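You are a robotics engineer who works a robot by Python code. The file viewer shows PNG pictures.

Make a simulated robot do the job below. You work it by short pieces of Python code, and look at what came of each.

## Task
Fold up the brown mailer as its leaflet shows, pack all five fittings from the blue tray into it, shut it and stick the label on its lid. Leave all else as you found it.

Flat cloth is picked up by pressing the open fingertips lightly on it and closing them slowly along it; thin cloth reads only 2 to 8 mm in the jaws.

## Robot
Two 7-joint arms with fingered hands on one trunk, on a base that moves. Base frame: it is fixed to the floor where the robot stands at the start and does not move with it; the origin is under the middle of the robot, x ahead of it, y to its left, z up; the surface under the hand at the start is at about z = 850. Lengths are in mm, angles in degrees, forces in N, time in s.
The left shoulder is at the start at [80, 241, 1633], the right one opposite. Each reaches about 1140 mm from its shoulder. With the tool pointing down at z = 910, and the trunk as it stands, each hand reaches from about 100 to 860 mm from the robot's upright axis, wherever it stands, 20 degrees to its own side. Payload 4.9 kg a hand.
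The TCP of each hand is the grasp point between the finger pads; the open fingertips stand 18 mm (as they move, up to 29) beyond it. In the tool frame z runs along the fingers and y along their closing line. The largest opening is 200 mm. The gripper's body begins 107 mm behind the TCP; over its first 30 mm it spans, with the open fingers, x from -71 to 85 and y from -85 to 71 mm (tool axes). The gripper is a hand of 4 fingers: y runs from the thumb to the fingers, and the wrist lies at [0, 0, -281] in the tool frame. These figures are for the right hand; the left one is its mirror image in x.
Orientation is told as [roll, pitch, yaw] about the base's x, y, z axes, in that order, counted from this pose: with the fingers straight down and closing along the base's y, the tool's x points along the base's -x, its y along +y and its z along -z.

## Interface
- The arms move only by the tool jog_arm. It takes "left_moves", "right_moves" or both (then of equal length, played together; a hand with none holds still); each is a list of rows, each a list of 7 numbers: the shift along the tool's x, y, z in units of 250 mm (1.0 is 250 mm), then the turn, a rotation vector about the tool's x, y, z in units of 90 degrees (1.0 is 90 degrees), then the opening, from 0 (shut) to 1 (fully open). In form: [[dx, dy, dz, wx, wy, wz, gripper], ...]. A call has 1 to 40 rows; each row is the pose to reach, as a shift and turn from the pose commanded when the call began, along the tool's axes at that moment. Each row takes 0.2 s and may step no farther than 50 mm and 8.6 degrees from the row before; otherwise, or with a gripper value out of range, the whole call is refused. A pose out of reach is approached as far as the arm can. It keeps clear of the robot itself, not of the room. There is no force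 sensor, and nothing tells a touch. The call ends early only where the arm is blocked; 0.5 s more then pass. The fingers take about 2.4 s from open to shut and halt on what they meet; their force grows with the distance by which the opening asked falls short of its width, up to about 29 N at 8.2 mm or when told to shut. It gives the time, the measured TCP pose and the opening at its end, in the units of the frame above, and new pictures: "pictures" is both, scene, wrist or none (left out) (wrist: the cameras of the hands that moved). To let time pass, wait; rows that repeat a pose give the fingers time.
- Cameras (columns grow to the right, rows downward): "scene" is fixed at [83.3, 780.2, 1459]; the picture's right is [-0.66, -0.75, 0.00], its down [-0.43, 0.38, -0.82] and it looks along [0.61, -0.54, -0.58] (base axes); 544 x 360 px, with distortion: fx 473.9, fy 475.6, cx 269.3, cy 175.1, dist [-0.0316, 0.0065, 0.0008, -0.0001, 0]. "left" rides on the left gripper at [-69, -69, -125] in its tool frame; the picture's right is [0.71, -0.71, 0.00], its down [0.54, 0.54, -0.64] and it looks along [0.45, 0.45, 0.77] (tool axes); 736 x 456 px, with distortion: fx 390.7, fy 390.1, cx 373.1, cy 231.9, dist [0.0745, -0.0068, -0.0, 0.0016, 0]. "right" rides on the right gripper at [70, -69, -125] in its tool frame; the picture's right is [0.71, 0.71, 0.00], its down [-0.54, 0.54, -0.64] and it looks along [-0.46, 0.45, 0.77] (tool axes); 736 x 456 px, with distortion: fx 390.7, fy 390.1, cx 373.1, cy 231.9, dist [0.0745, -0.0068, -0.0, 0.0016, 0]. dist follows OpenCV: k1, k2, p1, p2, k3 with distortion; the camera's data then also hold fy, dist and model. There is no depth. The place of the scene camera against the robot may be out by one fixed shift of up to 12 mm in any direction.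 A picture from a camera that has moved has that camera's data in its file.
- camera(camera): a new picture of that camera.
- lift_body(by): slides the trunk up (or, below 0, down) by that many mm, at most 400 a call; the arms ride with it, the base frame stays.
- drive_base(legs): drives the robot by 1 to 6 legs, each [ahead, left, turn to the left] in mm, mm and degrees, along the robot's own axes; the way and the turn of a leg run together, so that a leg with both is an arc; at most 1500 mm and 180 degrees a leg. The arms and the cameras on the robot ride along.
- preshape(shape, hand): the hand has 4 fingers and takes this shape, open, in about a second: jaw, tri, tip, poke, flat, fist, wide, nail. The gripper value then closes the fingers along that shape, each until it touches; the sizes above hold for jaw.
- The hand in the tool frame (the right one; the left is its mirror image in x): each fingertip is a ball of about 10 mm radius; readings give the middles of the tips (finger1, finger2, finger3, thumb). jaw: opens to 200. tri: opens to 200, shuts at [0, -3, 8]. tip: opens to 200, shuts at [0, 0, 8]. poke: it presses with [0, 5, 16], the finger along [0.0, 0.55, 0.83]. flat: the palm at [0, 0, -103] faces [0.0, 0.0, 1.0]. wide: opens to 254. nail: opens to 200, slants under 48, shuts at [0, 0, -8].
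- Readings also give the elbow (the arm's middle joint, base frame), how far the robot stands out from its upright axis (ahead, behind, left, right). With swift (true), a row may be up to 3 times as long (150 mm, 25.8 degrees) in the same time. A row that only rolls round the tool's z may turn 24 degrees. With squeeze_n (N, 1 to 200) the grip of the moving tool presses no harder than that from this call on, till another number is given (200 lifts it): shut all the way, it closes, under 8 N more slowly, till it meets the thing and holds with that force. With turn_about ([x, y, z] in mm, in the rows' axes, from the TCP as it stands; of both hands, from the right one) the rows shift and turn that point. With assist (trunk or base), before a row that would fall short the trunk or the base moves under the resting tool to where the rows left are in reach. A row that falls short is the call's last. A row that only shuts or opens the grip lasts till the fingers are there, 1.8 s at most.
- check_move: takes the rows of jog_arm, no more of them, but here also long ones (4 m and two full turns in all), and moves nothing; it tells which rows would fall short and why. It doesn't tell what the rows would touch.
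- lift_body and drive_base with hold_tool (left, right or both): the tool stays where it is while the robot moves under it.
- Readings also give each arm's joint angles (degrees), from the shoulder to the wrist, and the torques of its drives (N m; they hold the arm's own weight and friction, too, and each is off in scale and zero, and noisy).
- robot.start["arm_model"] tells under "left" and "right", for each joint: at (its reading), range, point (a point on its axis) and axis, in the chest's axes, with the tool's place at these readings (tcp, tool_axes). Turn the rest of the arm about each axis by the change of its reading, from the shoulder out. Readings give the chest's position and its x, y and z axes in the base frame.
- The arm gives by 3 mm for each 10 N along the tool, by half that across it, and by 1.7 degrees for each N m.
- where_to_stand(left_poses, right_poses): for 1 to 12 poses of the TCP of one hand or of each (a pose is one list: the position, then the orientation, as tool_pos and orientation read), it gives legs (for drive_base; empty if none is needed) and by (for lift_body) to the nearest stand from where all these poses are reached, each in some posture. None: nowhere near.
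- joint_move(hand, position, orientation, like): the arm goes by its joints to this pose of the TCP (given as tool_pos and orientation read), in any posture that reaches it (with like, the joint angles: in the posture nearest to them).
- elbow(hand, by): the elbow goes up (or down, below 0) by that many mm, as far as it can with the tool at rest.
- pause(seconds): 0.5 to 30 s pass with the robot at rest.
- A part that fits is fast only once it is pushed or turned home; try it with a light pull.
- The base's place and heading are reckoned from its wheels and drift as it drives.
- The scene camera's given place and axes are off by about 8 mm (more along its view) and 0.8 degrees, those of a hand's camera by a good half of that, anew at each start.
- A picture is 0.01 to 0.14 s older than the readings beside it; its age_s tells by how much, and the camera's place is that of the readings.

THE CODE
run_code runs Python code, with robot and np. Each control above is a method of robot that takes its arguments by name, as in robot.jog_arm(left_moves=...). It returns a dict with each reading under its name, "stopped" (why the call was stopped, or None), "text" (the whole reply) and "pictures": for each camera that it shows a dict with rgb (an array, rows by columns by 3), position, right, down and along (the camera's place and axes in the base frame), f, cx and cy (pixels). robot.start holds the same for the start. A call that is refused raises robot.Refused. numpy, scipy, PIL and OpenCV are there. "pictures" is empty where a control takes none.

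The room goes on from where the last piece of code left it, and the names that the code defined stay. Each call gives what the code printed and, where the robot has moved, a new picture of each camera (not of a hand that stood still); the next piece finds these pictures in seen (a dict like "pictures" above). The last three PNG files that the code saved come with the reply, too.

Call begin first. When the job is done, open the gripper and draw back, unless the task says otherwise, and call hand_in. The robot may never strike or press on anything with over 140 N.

Request:
begin()

```text
The code runs in /workdir/runs/start0.
clock: 0.0
left_tool_pos: [681.4, 247.8, 985.7]
left_orientation: [-0.1, 0.1, -0.1]
left_gripper_width: 199.8
left_shape: jaw
left_fingertips: [[-110.2, 0.0, 7.8], [-0.3, 109.4, 7.6], [109.9, -0.5, 8.7], [-0.4, -109.5, 7.8]]
left_joint angles: [-1.4, 18.9, 2.9, 83.1, -0.9, -101.8, 88.5]
left_joint torques: [-2.08, 24.64, 0.77, 13.3, 0.32, 0.04, -0.14]
left_elbow: [265.4, 237.3, 1225.1]
right_tool_pos: [636.1, -233.2, 1075.7]
right_orientation: [0.0, 0.2, 0.0]
right_gripper_width: 200.1
right_shape: jaw
right_fingertips: [[109.4, 0.4, 7.4], [-0.3, 108.7, 7.6], [-108.8, 0.3, 7.6], [0.0, -110.6, 8.4]]
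right_joint angles: [22.5, 17.7, -28.8, 100.3, 9.3, -115.5, -80.9]
right_joint torques: [1.19, 20.36, 2.35, 11.59, 0.12, -0.05, 0.01]
right_elbow: [242.3, -286.0, 1217.6]
trunk travel left (down, up): [-651.0, 189.0]
robot x, y, heading: [-2.2, 0.6, 0.1]
stands out: [802.0, 300.0, 369.0, 354.0]
chest position: [6.3, -0.6, 1632.9]
chest axes: [[1.0, 0.0, -0.0041], [0.0, 1.0, 0.0001], [0.0041, -0.0001, 1.0]]
at 0 s; pictures: scene, right, left
```

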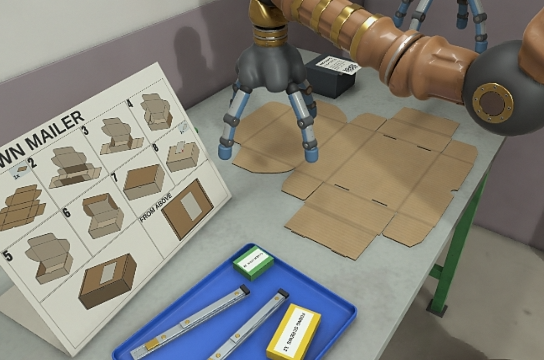

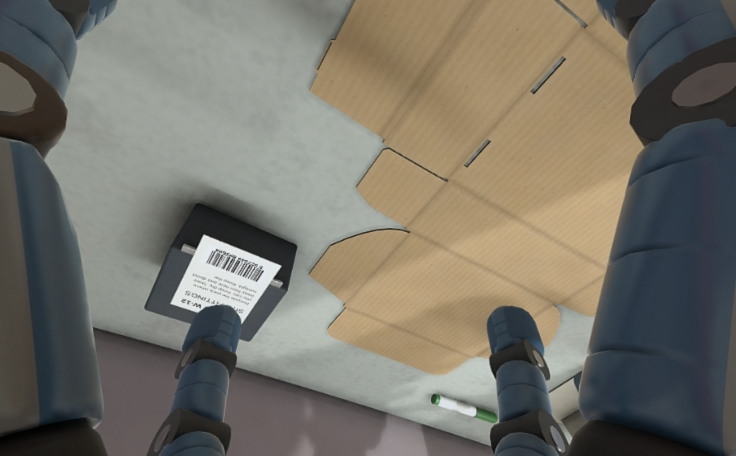

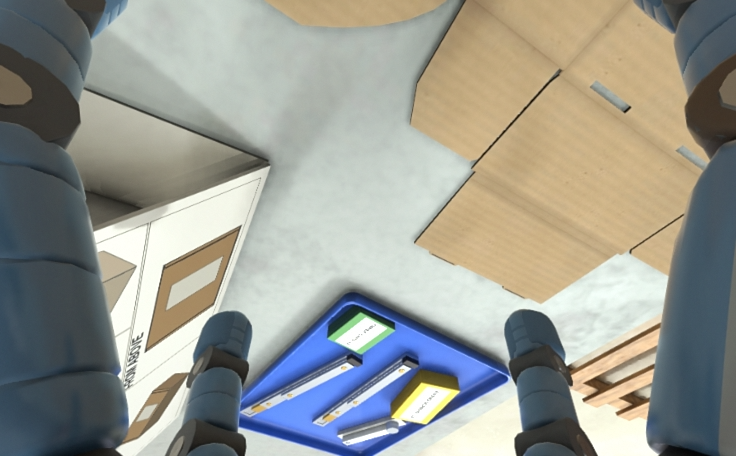

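```python
from PIL import Image
import cv2, json
s=robot.start
print(s.keys())
for k,v in s['pictures'].items():
    print(k,{a:b for a,b in v.items() if a!='rgb'})
print(s['arm_model'])
im=Image.fromarray(s['pictures']['scene']['rgb'])
im.crop((0,50,240,360)).resize((960,1240),Image.LANCZOS).save('leaf.png')
im.resize((1632,1080),Image.LANCZOS).save('scene_big.png')
```

```text
dict_keys(['stopped', 'text', 'clock', 'left_tool_pos', 'left_orientation', 'left_gripper_width', 'left_shape', 'left_fingertips', 'left_joint angles', 'left_joint torques', 'left_elbow', 'right_tool_pos', 'right_orientation', 'right_gripper_width', 'right_shape', 'right_fingertips', 'right_joint angles', 'right_joint torques', 'right_elbow', 'trunk travel left (down, up)', 'robot x, y, heading', 'stands out', 'chest position', 'chest axes', 'pictures', 'arm_model'])
scene {'position': array([  83.3,  780.2, 1459. ]), 'right': array([-0.6607, -0.7506,  0.    ]), 'down': array([-0.4344,  0.3824, -0.8155]), 'along': array([ 0.6121, -0.5388, -0.5788]), 'f': 473.9, 'cx': 269.3, 'cy': 175.1, 'fy': 475.6, 'dist': array([-0.0316,  0.0065,  0.0008, -0.0001,  0.    ]), 'model': 'radial', 'age_s': 0.111}
right {'position': array([ 567.3, -303.2, 1201.7]), 'right': array([-0.7065,  0.7077, -0.0013]), 'down': array([0.5424, 0.5427, 0.6413]), 'along': array([ 0.4546,  0.4523, -0.7673]), 'f': 390.7, 'cx': 373.1, 'cy': 231.9, 'fy': 390.1, 'dist': array([ 0.0745, -0.0068, -0.    ,  0.0016,  0.    ]), 'model': 'radial', 'age_s': 0.126}
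left {'position': array([ 751.4,  177.5, 1110.6]), 'right': array([-0.7075, -0.7067,  0.002 ]), 'down': array([-0.5404,  0.5427,  0.643 ]), 'along': array([-0.4554,  0.4538, -0.7659]), 'f': 390.7, 'cx': 373.1, 'cy': 231.9, 'fy': 390.1, 'dist': array([ 0.0745, -0.0068, -0.    ,  0.0016,  0.    ]), 'model': 'radial', 'age_s': 0.136}
{'left': {'at': [-1.44, 18.93, 2.87, 83.08, -0.95, -101.81, 88.53], 'range': [[-107.0, 107.0], [-66.0, 124.0], [-147.0, 147.0], [2.0, 147.0], [-164.0, 164.0], [-115.0, 115.0], [-172.0, 172.0]], 'point': [[72.9, 241.2, 110.7], [73.3, 241.1, 0.4], [117.3, 240.0, -126.3], [259.2, 238.5, -408.4], [397.0, 241.4, -420.9], [671.3, 248.4, -361.5], [671.8, 248.4, -431.5]], 'axis': [[-0.0041, 0.0001, 1.0], [-0.0252, -0.9997, 0.0], [-0.3282, 0.0083, 0.9446], [0.0222, -0.9996, 0.0165], [-0.977, -0.0252, -0.2117], [0.0257, -0.9997, 0.0003], [-0.0071, 0.0001, 1.0]], 'slides': [False, False, False, False, False, False, False], 'tcp': [673.3, 248.4, -642.2], 'tool_axes': [[-1.0, 0.0, -0.0071], [0.0, 1.0, -0.0001], [0.0071, -0.0001, -1.0]]}, 'right': {'at': [22.54, 17.7, -28.77, 100.31, 9.29, -115.47, -80.88], 'range': [[-107.0, 107.0], [-66.0, 124.0], [-147.0, 147.0], [2.0, 147.0], [-164.0, 164.0], [-115.0, 115.0], [-172.0, 172.0]], 'point': [[72.9, -240.7, 110.8], [73.3, -240.7, 0.5], [111.5, -256.4, -127.2], [240.2, -287.8, -413.8], [376.2, -272.7, -392.9], [625.5, -232.4, -270.4], [626.0, -232.5, -340.4]], 'axis': [[0.0041, -0.0001, -1.0], [-0.3833, -0.9236, -0.0015], [0.2847, -0.1167, -0.9515], [0.0869, -0.9853, 0.1468], [0.8883, 0.1433, 0.4364], [0.1585, -0.9874, 0.0016], [0.0071, -0.0004, -1.0]], 'slides': [False, False, False, False, False, False, False], 'tcp': [627.5, -232.5, -551.2], 'tool_axes': [[-1.0, -0.0001, -0.0071], [-0.0001, 1.0, -0.0004], [0.0071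, -0.0004, -1.0]]}}
at 0 s; pictures: leaf.png, scene_big.png
```

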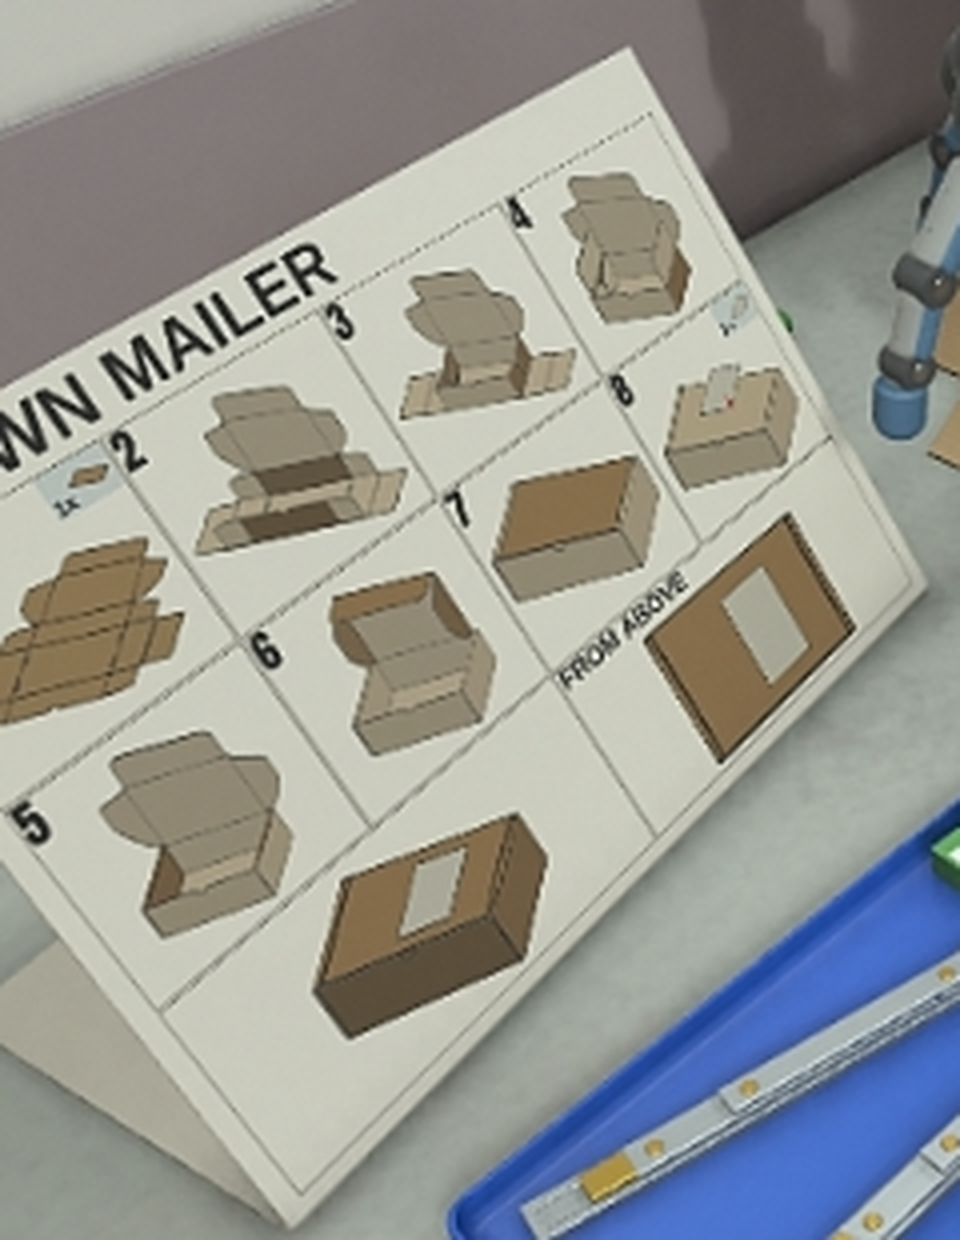

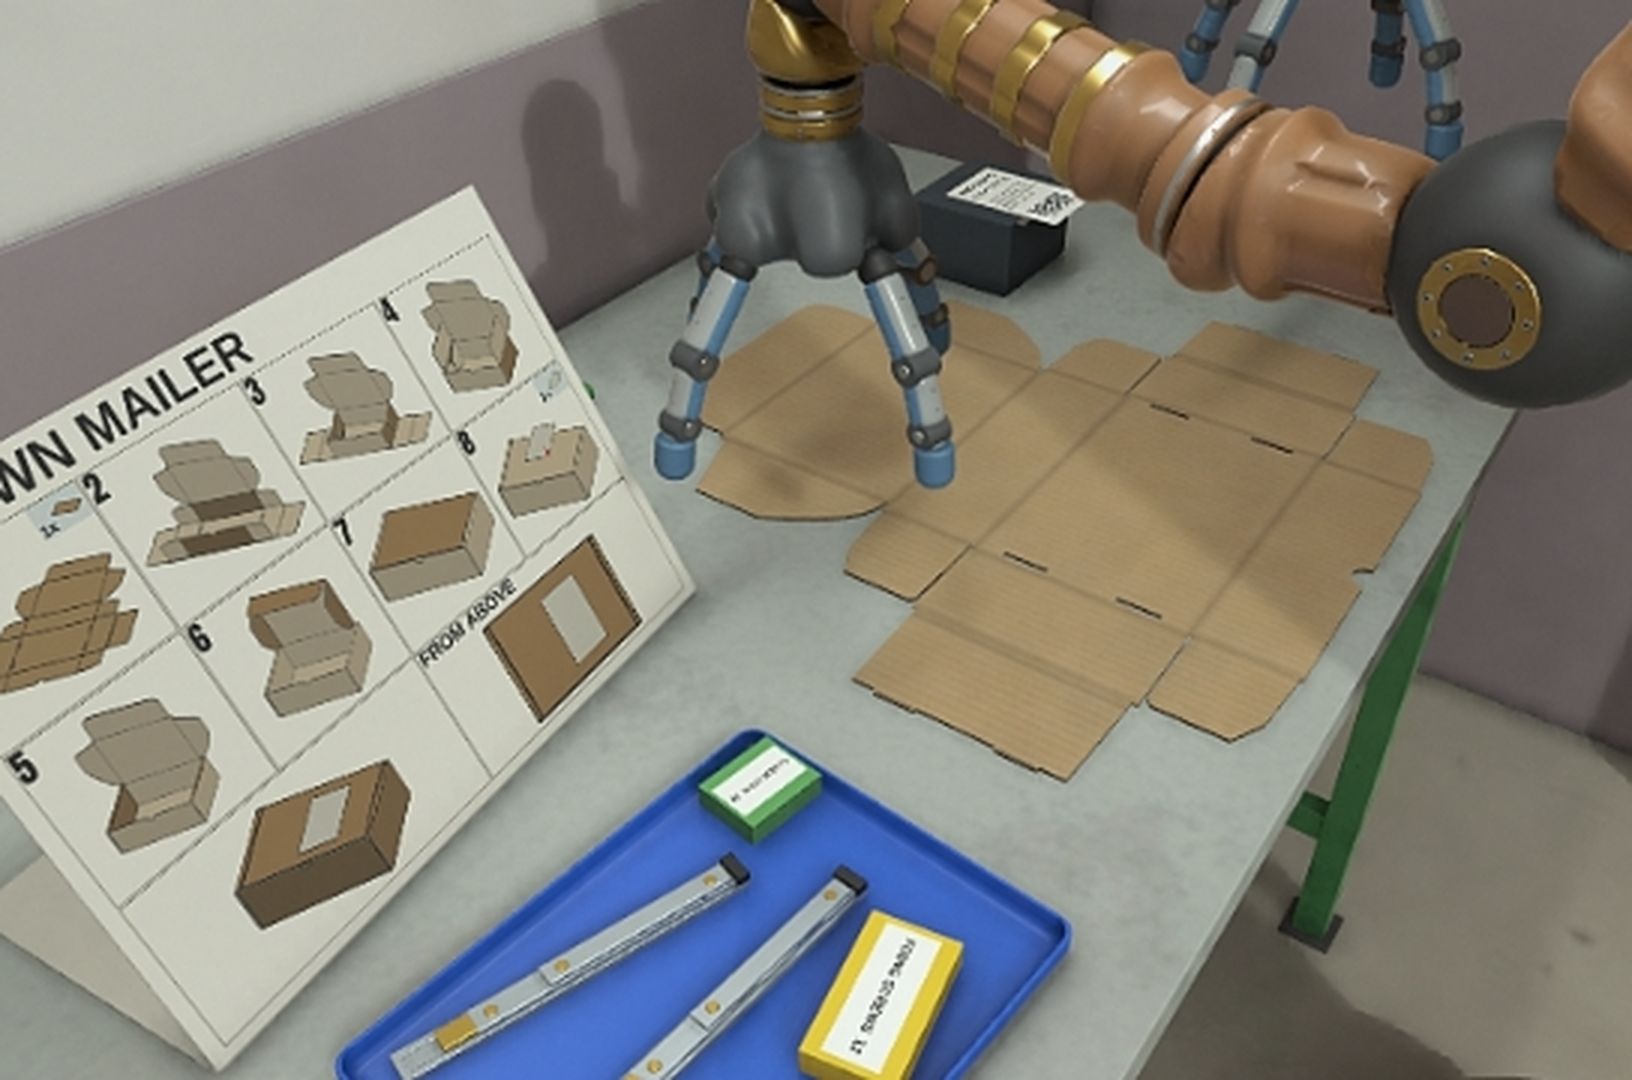

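```python
helpers = r'''
import numpy as np, cv2
from PIL import Image, ImageDraw
from scipy.spatial.transform import Rotation as Rot, Slerp
R0=np.diag([-1.,1,-1])
def ori2R(o): return Rot.from_euler('xyz',o,degrees=True).as_matrix()@R0
def R2ori(R): return Rot.from_matrix(R@R0.T).as_euler('xyz',degrees=True)
def camK(c): return np.array([[c['f'],0,c['cx']],[0,c.get('fy',c['f']),c['cy']],[0,0,1.]])
def camR(c): return np.array([c['right'],c['down'],c['along']],float)
def proj(c,P):
    P=np.asarray(P,float); sh=P.shape
    Q=(P.reshape(-1,3)-c['position'])@camR(c).T
    z=np.where(Q[:,2]>1,Q[:,2],np.nan)
    x=Q[:,0]/z;y=Q[:,1]/z
    k1,k2,p1,p2,k3=c['dist']; r2=x*x+y*y
    r2=np.where(r2<3,r2,np.nan)
    f=1+k1*r2+k2*r2*r2+k3*r2**3
    xd=x*f+2*p1*x*y+p2*(r2+2*x*x); yd=y*f+p1*(r2+2*y*y)+2*p2*x*y
    return np.stack([c['f']*xd+c['cx'],c['fy']*yd+c['cy']],-1).reshape(sh[:-1]+(2,))
def ray(c,uv):
    n=cv2.undistortPoints(np.array(uv,float).reshape(-1,1,2),camK(c),np.array(c['dist'],float)).reshape(-1,2)
    d=np.c_[n,np.ones(len(n))]@camR(c)
    return d/np.linalg.norm(d,axis=1)[:,None]
def onz(c,uv,z=850):
    d=ray(c,uv); t=(z-c['position'][2])/d[:,2]
    return c['position']+d*t[:,None]
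def onplane(c,uv,p0,n):
    d=ray(c,uv); n=np.array(n,float); t=((np.array(p0)-c['position'])@n)/(d@n)
    return c['position']+d*t[:,None]
def tri(obs):
    A=np.zeros((3,3));b=np.zeros(3)
    for c,uv in obs:
        d=ray(c,[uv])[0];M=np.eye(3)-np.outer(d,d);A+=M;b+=M@c['position']
    p=np.linalg.solve(A,b)
    return p,[float(np.linalg.norm(np.cross(p-c['position'],ray(c,[uv])[0]))) for c,uv in obs]
def top(c,x0,x1,y0,y1,z=850,s=1.5,grid=50,name=None):
    # picture up = +x, left = +y
    xs=x1-np.arange(int((x1-x0)*s))/s; ys=y1-np.arange(int((y1-y0)*s))/s
    X,Y=np.meshgrid(xs,ys,indexing='ij')
    uv=np.nan_to_num(proj(c,np.stack([X,Y,np.full_like(X,z)],-1)),nan=-10).astype(np.float32)
    im=cv2.remap(c['rgb'],uv[...,0],uv[...,1],cv2.INTER_CUBIC)
    if grid:
        ov=im.copy()
        for x in range(int(np.ceil(x0/grid))*grid,int(x1)+1,grid):
            r=int(round((x1-x)*s)); cv2.line(ov,(0,r),(im.shape[1],r),(0,255,255),1)
        for y in range(int(np.ceil(y0/grid))*grid,int(y1)+1,grid):
            r=int(round((y1-y)*s)); cv2.line(ov,(r,0),(r,im.shape[0]),(0,255,255),1)
        im=cv2.addWeighted(im,0.7,ov,0.3,0)
        for x in range(int(np.ceil(x0/grid))*grid,int(x1)+1,grid):
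            cv2.putText(im,str(x),(2,int(round((x1-x)*s))-2),0,0.4,(255,0,0),1)
        for y in range(int(np.ceil(y0/grid))*grid,int(y1)+1,grid):
            cv2.putText(im,str(y),(int(round((y1-y)*s))+2,12),0,0.4,(255,0,0),1)
    if name: Image.fromarray(im).save(name)
    return im
def zoom(c,box=None,k=2,name='z.png'):
    im=Image.fromarray(c['rgb'] if isinstance(c,dict) else c)
    if box: im=im.crop(box)
    im=im.resize((int(im.width*k),int(im.height*k)),Image.LANCZOS); im.save(name)
'''
open('helpers.py','w').write(helpers); exec(helpers)
P0=robot.start['pictures']
top(P0['scene'],250,1150,-550,800,s=1.1,name='t1.png')
top(P0['right'],250,1150,-550,350,s=1.2,name='t2.png')
top(P0['left'],250,1150,-100,800,s=1.2,name='t3.png')
```

```text
at 0 s; pictures: t1.png, t2.png, t3.png
```

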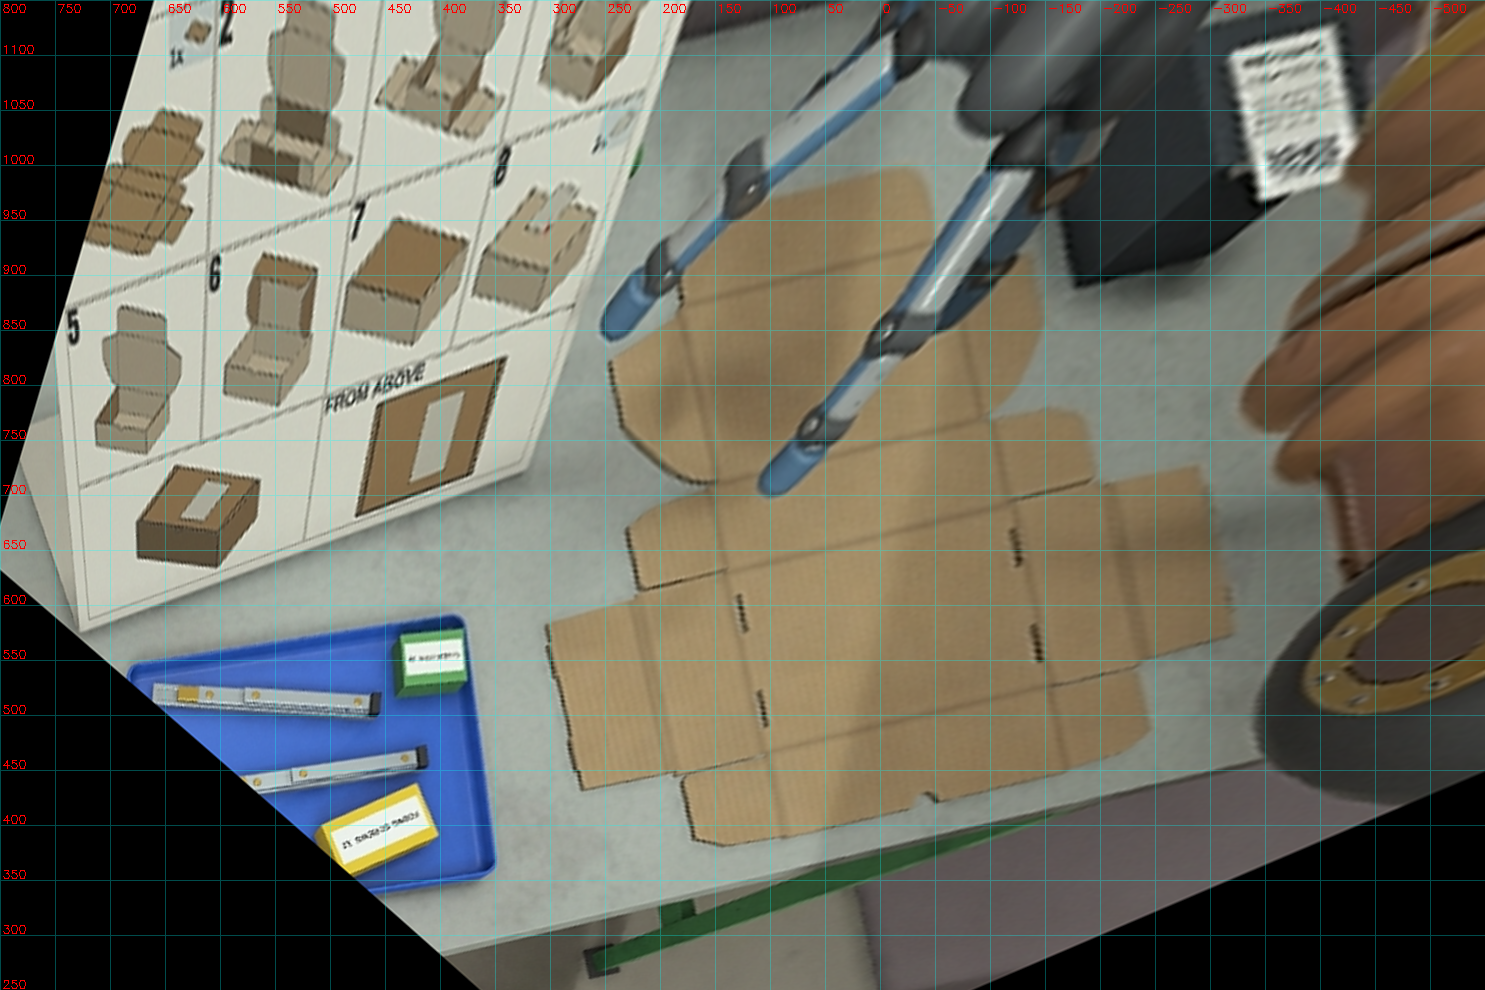

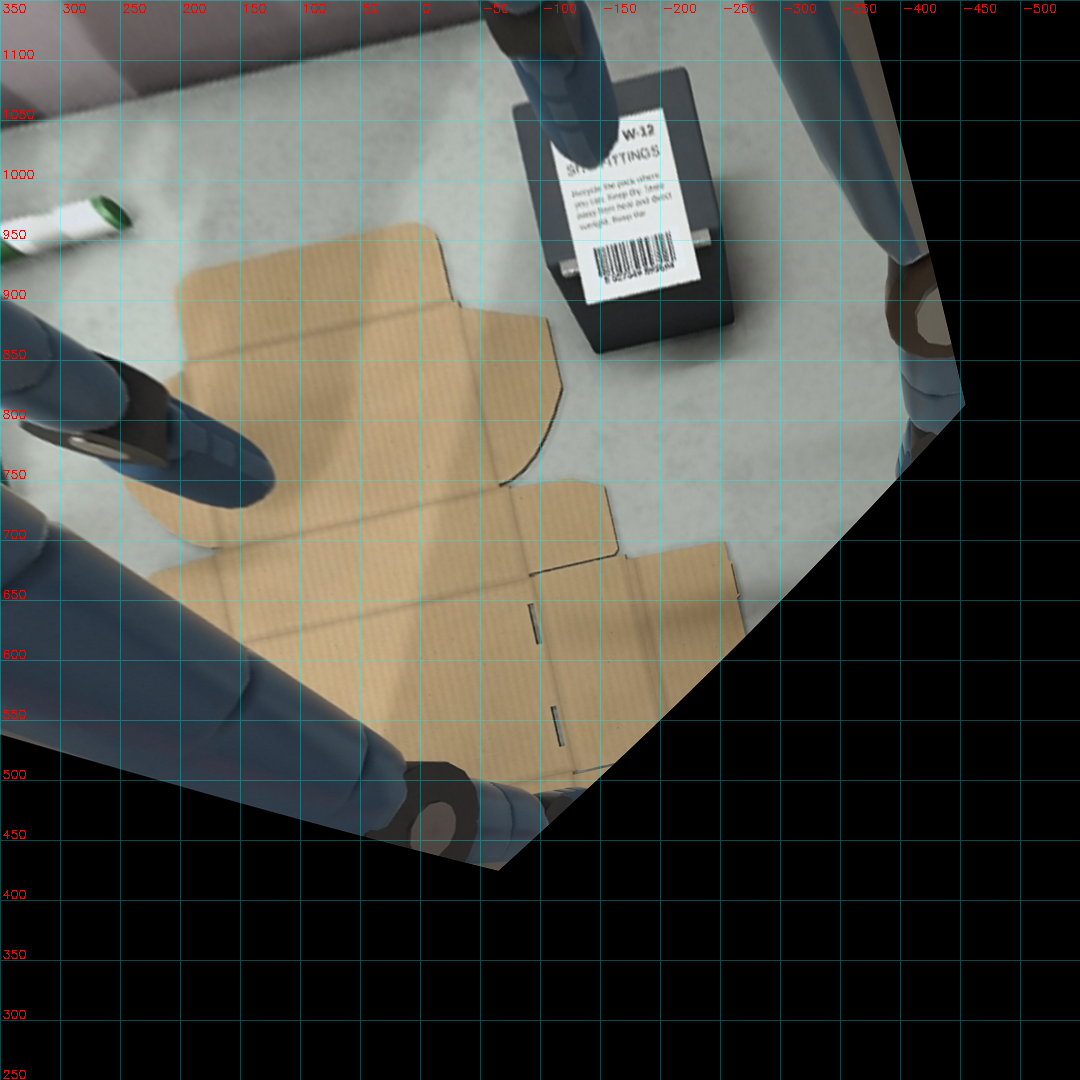

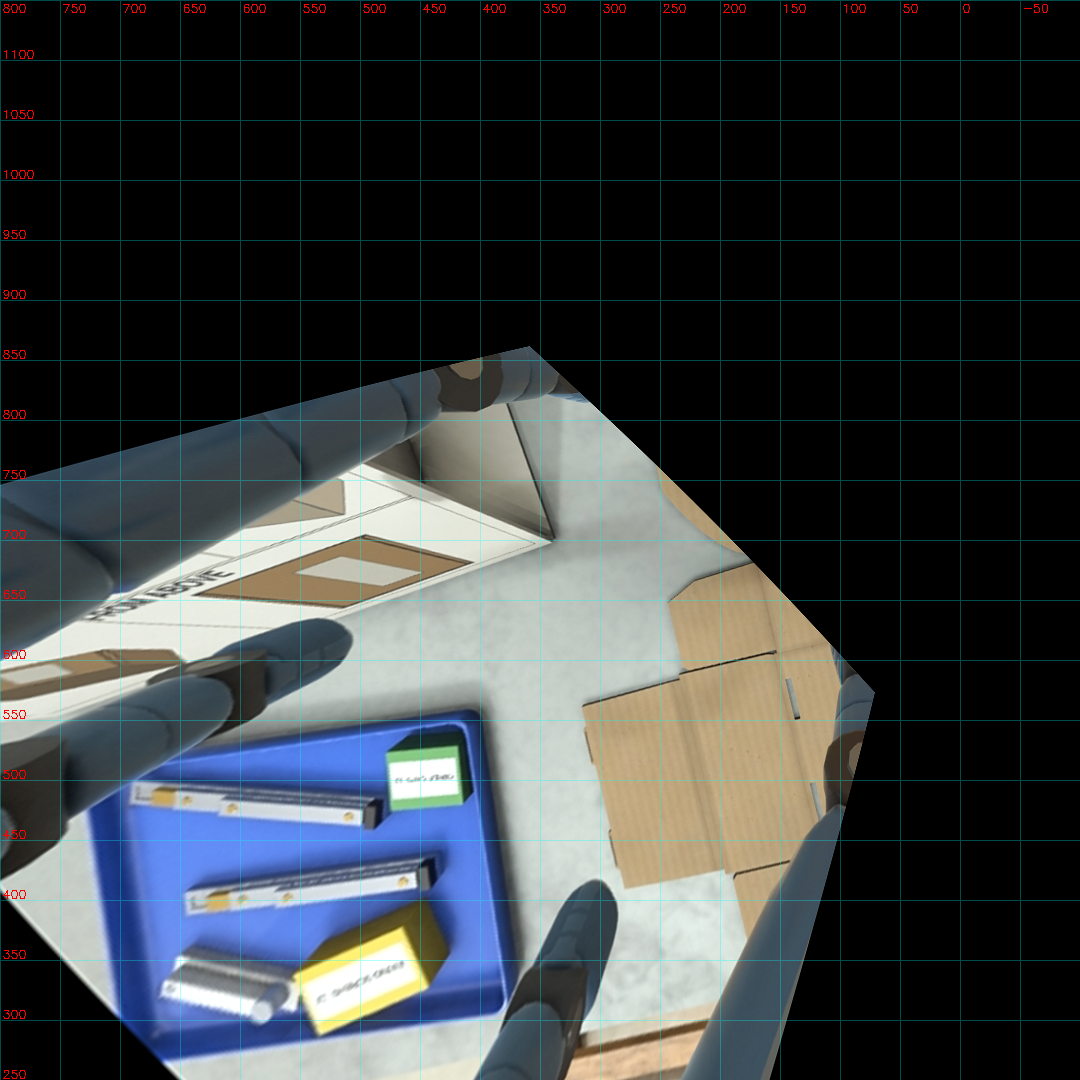

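```python
mv = r'''
CMD={}; GR={'left':1.0,'right':1.0}; LAST={}
def meas(h,r=None):
    r=r or LAST['r']; return np.array(r[h+'_tool_pos'],float), ori2R(r[h+'_orientation'])
def sync(h=None,r=None):
    for k in ([h] if h else ['left','right']): CMD[k]=meas(k,r)
def rotang(A,B): return np.degrees(np.linalg.norm(Rot.from_matrix(A.T@B).as_rotvec()))
def lerp(a,b,t):
    w=Rot.from_matrix(a[1].T@b[1]).as_rotvec()
    return (a[0]+(b[0]-a[0])*t, a[1]@Rot.from_rotvec(w*t).as_matrix(), a[2]+(b[2]-a[2])*t)
def fill(h,wps):
    out=[];p,R=CMD[h];g=GR[h]
    for w in wps:
        w=list(w)+[None]*(3-len(w))
        if w[0] is not None:p=np.array(w[0],float)
        if w[1] is not None:R=np.array(w[1],float)
        if w[2] is not None:g=float(w[2])
        out.append((p,R,g))
    return out
def dense(left,right,step,astep,gstep=1.0):
    W={h:fill(h,w) for h,w in (('left',left),('right',right)) if w}
    n=max(len(w) for w in W.values())
    for h in W: W[h]=[(CMD[h][0],CMD[h][1],GR[h])]+W[h]+[W[h][-1]]*(n-len(W[h]))
    D={h:[] for h in W}
    for i in range(n):
        m=1
        for h in W:
            a,b=W[h][i],W[h][i+1]
            m=max(m,int(np.ceil(np.linalg.norm(b[0]-a[0])/step-1e-6)),int(np.ceil(rotang(a[1],b[1])/astep-1e-6)),int(np.ceil(abs(b[2]-a[2])/gstep-1e-6)))
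        for h in W: D[h]+=[lerp(W[h][i],W[h][i+1],(k+1)/m) for k in range(m)]
    return D
def torows(h,poses):
    p0,Rc=CMD[h]
    return [list(map(float,np.r_[Rc.T@(p-p0)/250, Rot.from_matrix(Rc.T@R).as_rotvec()/(np.pi/2), np.clip(g,0,1)])) for p,R,g in poses]
def report(r,hs=('left','right')):
    for h in hs:
        p,R=meas(h,r)
        print(h,'pos',np.round(p,1),'ori',np.round(r[h+'_orientation'],1),'w',r[h+'_gripper_width'],'err',np.round(p-CMD[h][0],1),'%.1fdeg'%rotang(R,CMD[h][1]),'q',np.round(r[h+'_joint angles']).astype(int))
def go(left=None,right=None,step=35,astep=7,gstep=1.0,quiet=False,pics='none',**kw):
    D=dense(left,right,step,astep,gstep); n=len(next(iter(D.values()))); i=0
    while i<n:
        j=min(n,i+40)
        while j>i+1 and any(rotang(CMD[h][1],D[h][k][1])>150 for h in D for k in range(i,j)): j-=1
        args={h+'_moves':torows(h,D[h][i:j]) for h in D}
        r=robot.jog_arm(pictures=pics if j==n else 'none',**args,**kw); LAST['r']=r
        for h in D: CMD[h]=D[h][j-1][:2]; GR[h]=D[h][j-1][2]
        if r['stopped']:
            print('STOPPED',r['stopped'],'rows',i,j,n); print(r['text'][:600]); report(r,D.keys())
            for h in D: sync(h)
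            raise RuntimeError('stopped')
        i=j
    if not quiet: report(r,D.keys())
    return r
def chk(h,wps):
    r=robot.check_move(**{h+'_moves':torows(h,fill(h,wps))}); print(r['text'][:900]); return r
def shape(h,s):
    r=robot.preshape(shape=s,hand=h); LAST['r']=r; GR[h]=1.0
    print(h,s,r[h+'_gripper_width'],r[h+'_fingertips'],r['stopped']); return r
def cam(n): return robot.camera(camera=n)['pictures'][n]
def tips(h,r=None):
    r=r or LAST['r']; p,R=meas(h,r); return p+np.array(r[h+'_fingertips'])@R.T
CT={'left':(np.array([-69,-69,-125.]),np.array([[0.7071,-0.7071,0],[0.542,0.542,-0.642],[0.454,0.454,0.767]])),
    'right':(np.array([70,-69,-125.]),np.array([[0.7071,0.7071,0],[-0.542,0.542,-0.642],[-0.454,0.454,0.767]]))}
def unit(v): v=np.array(v,float); return v/np.linalg.norm(v)
def lookpose(h,cpos,target,down):
    a=unit(np.array(target,float)-cpos); d=np.array(down,float); d=unit(d-a*(d@a)); rr=np.cross(d,a)
    R=np.array([rr,d,a]).T@CT[h][1]; R=Rot.from_matrix(R).as_matrix()
    return np.array(cpos,float)-R@CT[h][0],R
'''
open('mv.py','w').write(mv); exec(mv)
np.set_printoptions(suppress=True,precision=2,linewidth=160)
LAST['r']=robot.start; sync()
go(left=[(CMD['left'][0]+[-60,-30,200],)])
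for dn in ([0,0,1],[0,1,1],[0,-1,1],[0,1,0],[0,-1,0]):
    p,R=lookpose('left',[400,460,1150],[690,555,985],dn)
    print(dn,p,R2ori(R),R[:,2]); chk('left',[(p,R)])
```

```text
left pos [ 619.4  219.6 1185.8] ori [0.3 0.  0. ] w 199.8 err [-2.   1.8  0.1] 0.4deg q [ -55   43   74  111  -47 -116   52]
[0, 0, 1] [ 530.03  502.6  1069.84] [  15.69   15.13 -114.77] [ 0.35  0.11 -0.93]
every row is in reach
left fingertips at the last pose, as now bent (base frame): [[487.0, 407.0, 1034.0], [624.0, 452.0, 1092.0], [575.0, 600.0, 1092.0], [438.0, 555.0, 1035.0]]
[0, 1, 1] [ 531.83  499.3  1071.11] [ 35.53 -16.74 -93.96] [ 0.56 -0.27 -0.78]
every row is in reach
left fingertips at the last pose, as now bent (base frame): [[527.0, 392.0, 1097.0], [625.0, 509.0, 1127.0], [542.0, 602.0, 1034.0], [444.0, 485.0, 1004.0]]
[0, -1, 1] [ 529.65  507.   1071.71] [ -30.51   34.6  -161.74] [ 0.31  0.64 -0.71]
every row is in reach
left fingertips at the last pose, as now bent (base frame): [[444.0, 484.0, 1004.0], [590.0, 432.0, 1021.0], [616.0, 540.0, 1130.0], [470.0, 592.0, 1113.0]]
[0, 1, 0] [ 533.78  498.17 1073.89] [ 46.27 -49.21 -81.26] [ 0.79 -0.41 -0.45]
every row is in reach
left fingertips at the last pose, as now bent (base frame): [[549.0, 424.0, 1154.0], [604.0, 566.0, 1123.0], [527.0, 566.0, 988.0], [473.0, 424.0, 1019.0]]
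[0, -1, 0] [ 531.19  508.63 1075.36] [-72.92  18.98 155.17] [ 0.49  0.83 -0.28]
every row is in reach
left fingertips at the last pose, as now bent (base frame): [[439.0, 559.0, 1038.0], [551.0, 472.0, 975.0], [628.0, 472.0, 1110.0], [516.0, 559.0, 1174.0]]
at 4 s; pictures: scene, left
```

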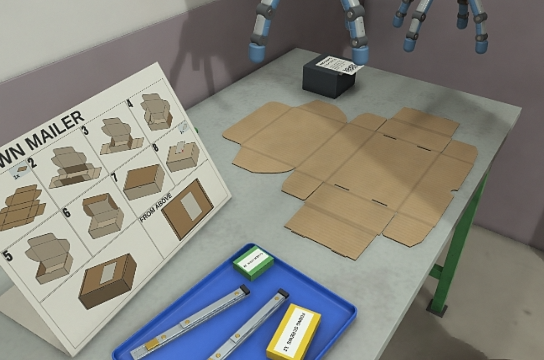

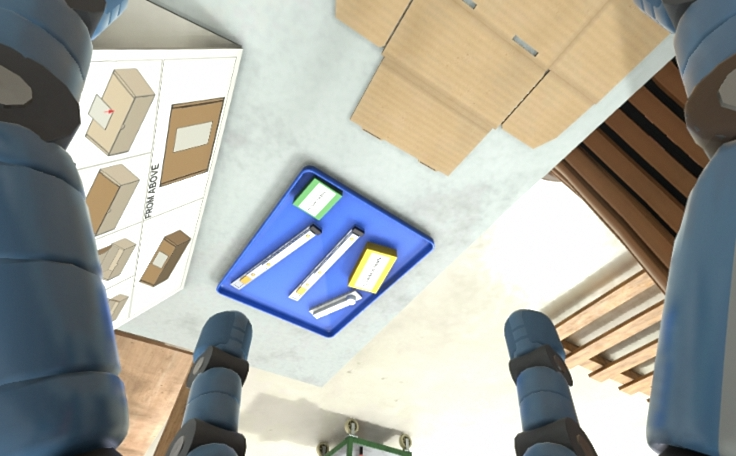

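```python
S0=seen['scene']; L0=seen['left']
p,R=lookpose('left',[390,460,1170],[690,555,1030],[0,0,1])
print(p)
go(left=[(p+[0,0,90],R),(p,R)])
c=cam('left'); LF1=c
Image.fromarray(c['rgb'][::-1,::-1]).resize((1472,912),Image.LANCZOS).save('l.png')
```

```text
[ 525.94  503.05 1100.62]
left pos [ 522.5  503.8 1102.5] ori [  18.9   18.3 -114.3] w 199.8 err [-3.4  0.8  1.9] 0.3deg q [-59  19 106 124  -4 -96 -81]
at 9 s; pictures: scene, left, l.png
```

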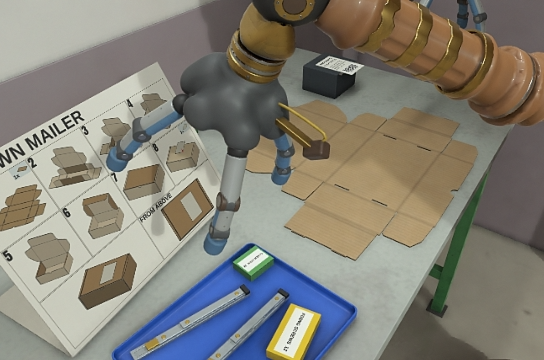

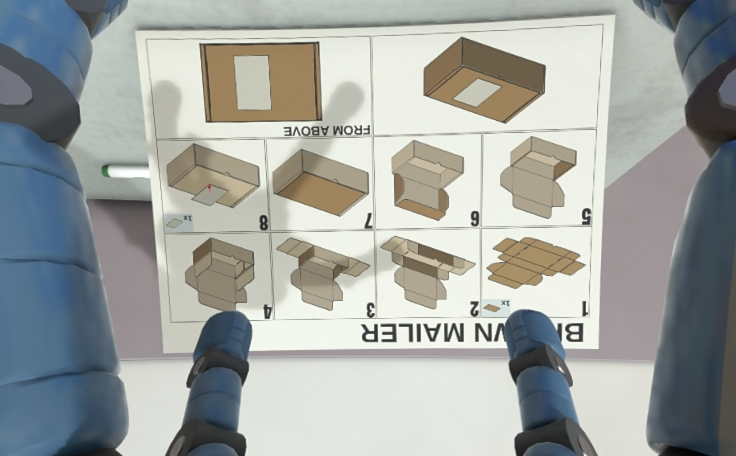

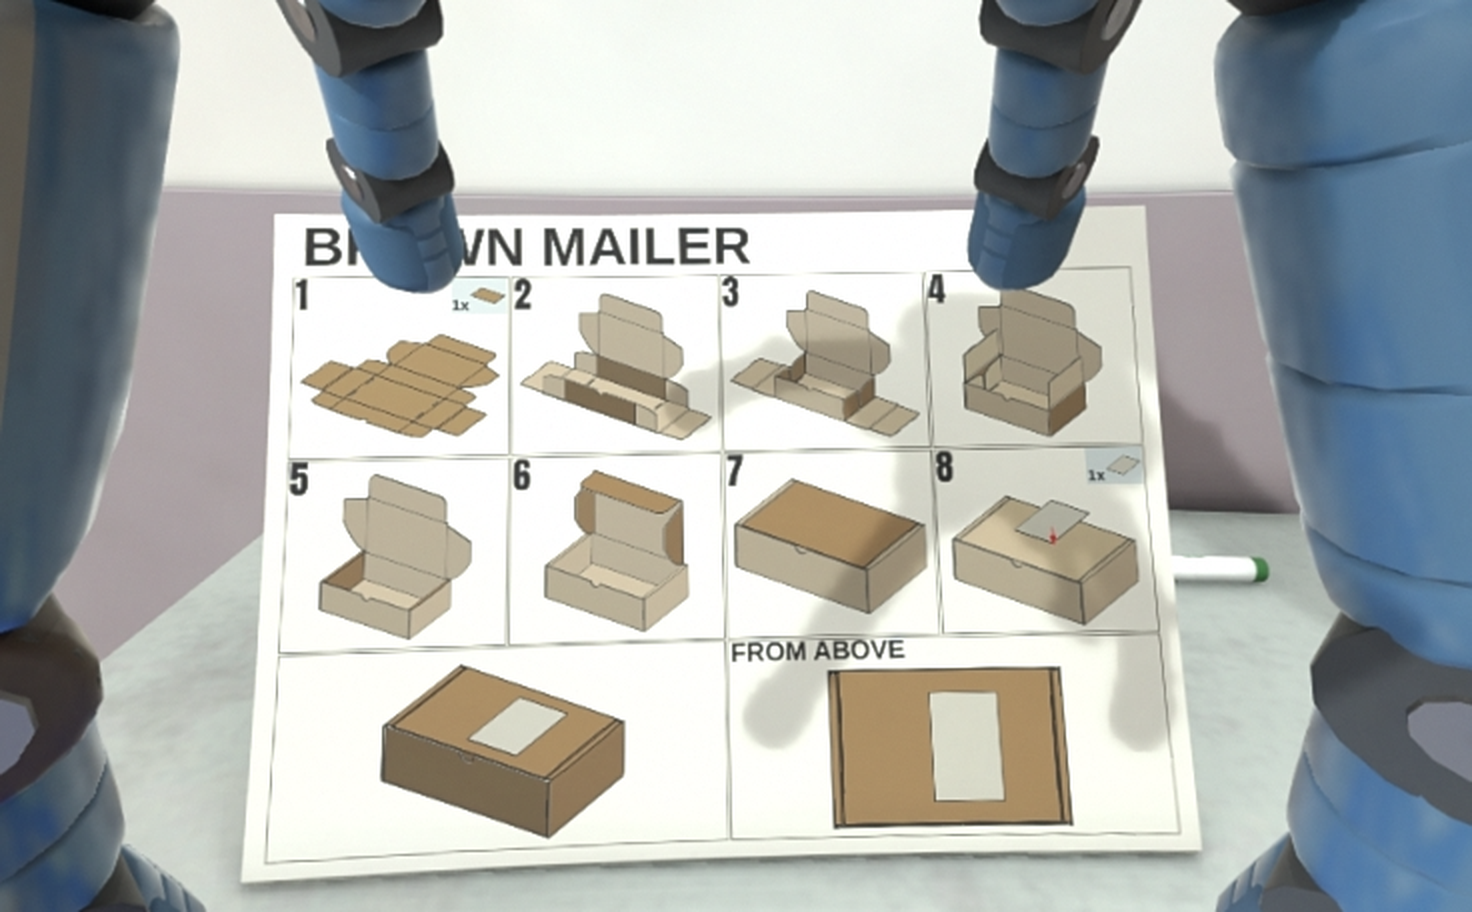

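```python
def unfl(u,v): return (735-u/2+0.25,455-v/2+0.25)
ptsL=[unfl(1145,206),unfl(1201,850),unfl(242,882)]
ptsS=[(157,62),(231.5,196.5),(72,357)]
Q=[]
for a,b in zip(ptsL,ptsS):
    p,e=tri([(LF1,a),(S0,b)]);print(p,e);Q.append(p)
n=unit(np.cross(Q[2]-Q[1],Q[0]-Q[1])); print(n)
if n[0]>0:n=-n
print(onplane(LF1,[unfl(275,214)],Q[1],n))
print((tips('left')-Q[1])@n)
LEAF=(Q[1],n)
c=LF1
im=Image.fromarray(c['rgb'][::-1,::-1]).crop((135,130,590,325)); im.resize((im.width*4,im.height*4),Image.LANCZOS).save('l.png')
```

```text
[ 855.46  381.99 1118.03] [1.7586695076778394, 1.7586695076777032]
[696.05 338.26 867.03] [5.4652212754756855, 5.465221275475662]
[557.94 728.92 865.05] [4.375854491259756, 4.375854491259679]
[ 0.79  0.28 -0.55]
[[ 709.45  794.39 1115.64]]
[255.08 176.3  172.   251.73]
at 9 s; pictures: l.png
```

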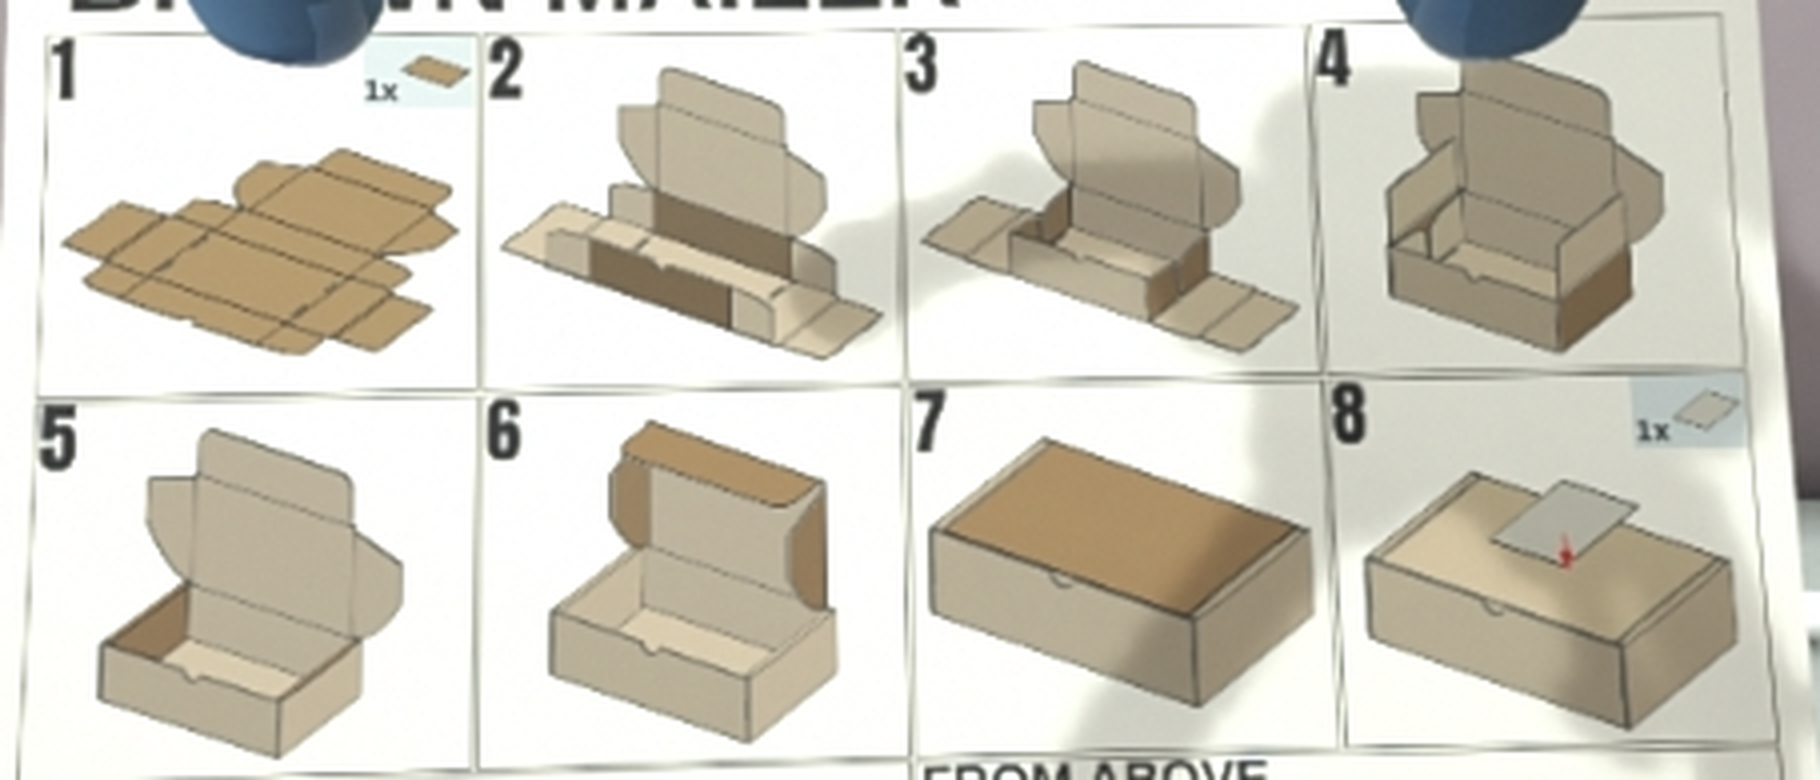

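```python
def rect(c,p0,ex,ey,w,h,s=3):
    U,V=np.meshgrid(np.arange(int(w*s))/s,np.arange(int(h*s))/s)
    uv=np.nan_to_num(proj(c,p0+U[...,None]*ex+V[...,None]*ey),nan=-10).astype(np.float32)
    return cv2.remap(c['rgb'],uv[...,0],uv[...,1],cv2.INTER_CUBIC)
cs=onplane(LF1,[unfl(828,671),unfl(1060,667),unfl(1072,825),unfl(835,828)],*LEAF)
ex=unit(cs[1]-cs[0]+cs[2]-cs[3]); ey=unit(cs[3]-cs[0]+cs[2]-cs[1])
Image.fromarray(rect(LF1,cs[0]-10*ex-10*ey,ex,ey,130,95,8)).save('lab.png')
p,R=CMD['left']
go(left=[(p+[0,-60,80],R)])
for dn in ([1,0,0],[1,-1,0],[0,-1,0],[-1,1,0],[0,1,0],[-1,0,0]):
    p,R=lookpose('left',[560,100,1300],[600,30,850],dn)
    print(dn,p,R2ori(R),R[:,2]); chk('left',[(p,R)])
```

```text
left pos [ 524.7  443.3 1183.8] ori [  18.9   18.3 -114.3] w 199.8 err [-1.2  0.3  3.2] 0.3deg q [ -61   21   99  134  -10 -106  -76]
[1, 0, 0] [ 568.45   75.66 1143.53] [ -19.77  -30.57 -132.33] [-0.57 -0.13 -0.81]
every row is in reach
left fingertips at the last pose, as now bent (base frame): [[499.0, 4.0, 1193.0], [627.0, -9.0, 1105.0], [626.0, 145.0, 1081.0], [499.0, 158.0, 1169.0]]
[1, -1, 0] [ 570.05   79.49 1143.08] [ -20.41  -22.83 -176.56] [-0.38  0.33 -0.86]
every row is in reach
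left fingertips at the last pose, as now bent (base frame): [[465.0, 76.0, 1179.0], [557.0, -22.0, 1101.0], [667.0, 88.0, 1094.0], [574.0, 186.0, 1172.0]]
[0, -1, 0] [ 573.94   81.1  1143.17] [-26.59 -17.55 140.59] [ 0.08  0.52 -0.85]
every row is in reach
left fingertips at the last pose, as now bent (base frame): [[492.0, 152.0, 1170.0], [500.0, 19.0, 1089.0], [655.0, 19.0, 1103.0], [647.0, 152.0, 1184.0]]
[-1, 1, 0] [ 577.68   71.98 1144.92] [-41.56 -30.38  13.01] [ 0.52 -0.56 -0.65]
every row is in reach
left fingertips at the last pose, as now bent (base frame): [[673.0, 89.0, 1196.0], [598.0, 156.0, 1077.0], [488.0, 46.0, 1084.0], [563.0, -21.0, 1203.0]]
[0, 1, 0] [ 573.79   70.36 1144.83] [-35.41 -36.31 -35.35] [ 0.06 -0.75 -0.66]
every row is in reach
left fingertips at the last pose, as now bent (base frame): [[645.0, 13.0, 1205.0], [656.0, 116.0, 1089.0], [501.0, 116.0, 1075.0], [490.0, 13.0, 1191.0]]
[-1, 0, 0] [ 579.28   75.81 1144.47] [-40.75 -22.65  57.17] [ 0.71 -0.11 -0.7 ]
every row is in reach
left fingertips at the last pose, as now bent (base frame): [[639.0, 160.0, 1182.0], [529.0, 143.0, 1073.0], [529.0, -10.0, 1096.0], [639.0, 6.0, 1205.0]]
at 10 s; pictures: scene, left, lab.png
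```

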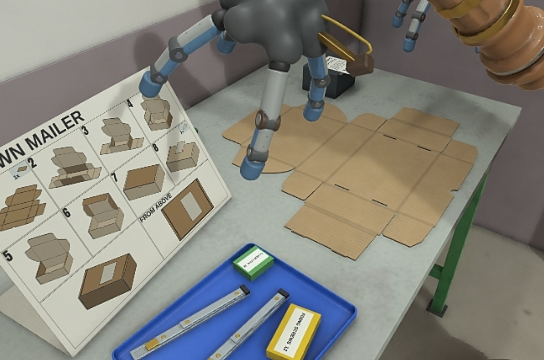

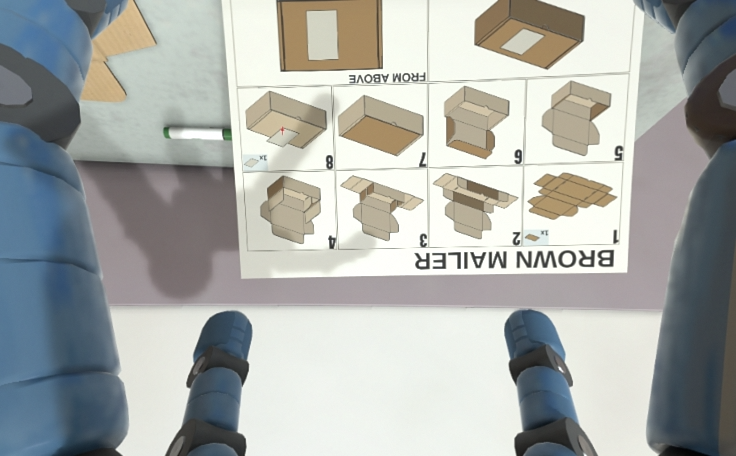

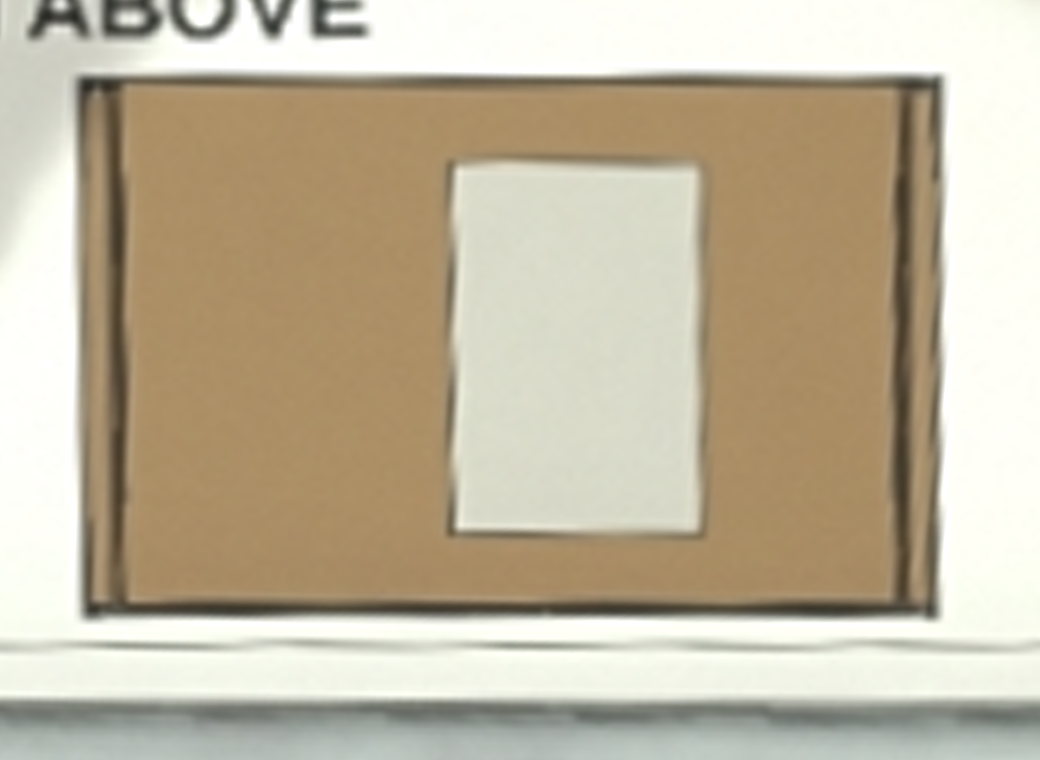

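```python
go(right=[(CMD['right'][0]+[-80,-150,100],)])
p,R=lookpose('left',[560,30,1320],[640,10,850],[1,0.2,0])
go(left=[(p,R)])
A1=cam('left')
top(A1,330,1000,-330,350,s=2,name='t1.png')
```

```text
right pos [ 554.  -385.4 1177.9] ori [0.1 0.2 0. ] w 200.1 err [-2.1 -2.2  2.2] 0.1deg q [  77   46  -84  117   51 -113  -60]
left pos [ 582.4   20.1 1162.2] ori [ -20.3  -24.3 -120.3] w 199.8 err [ 1.1 -2.1 -0.9] 0.4deg q [ -56   80  108   84  -89 -101  -66]
at 16 s; pictures: scene, right, left, t1.png
```

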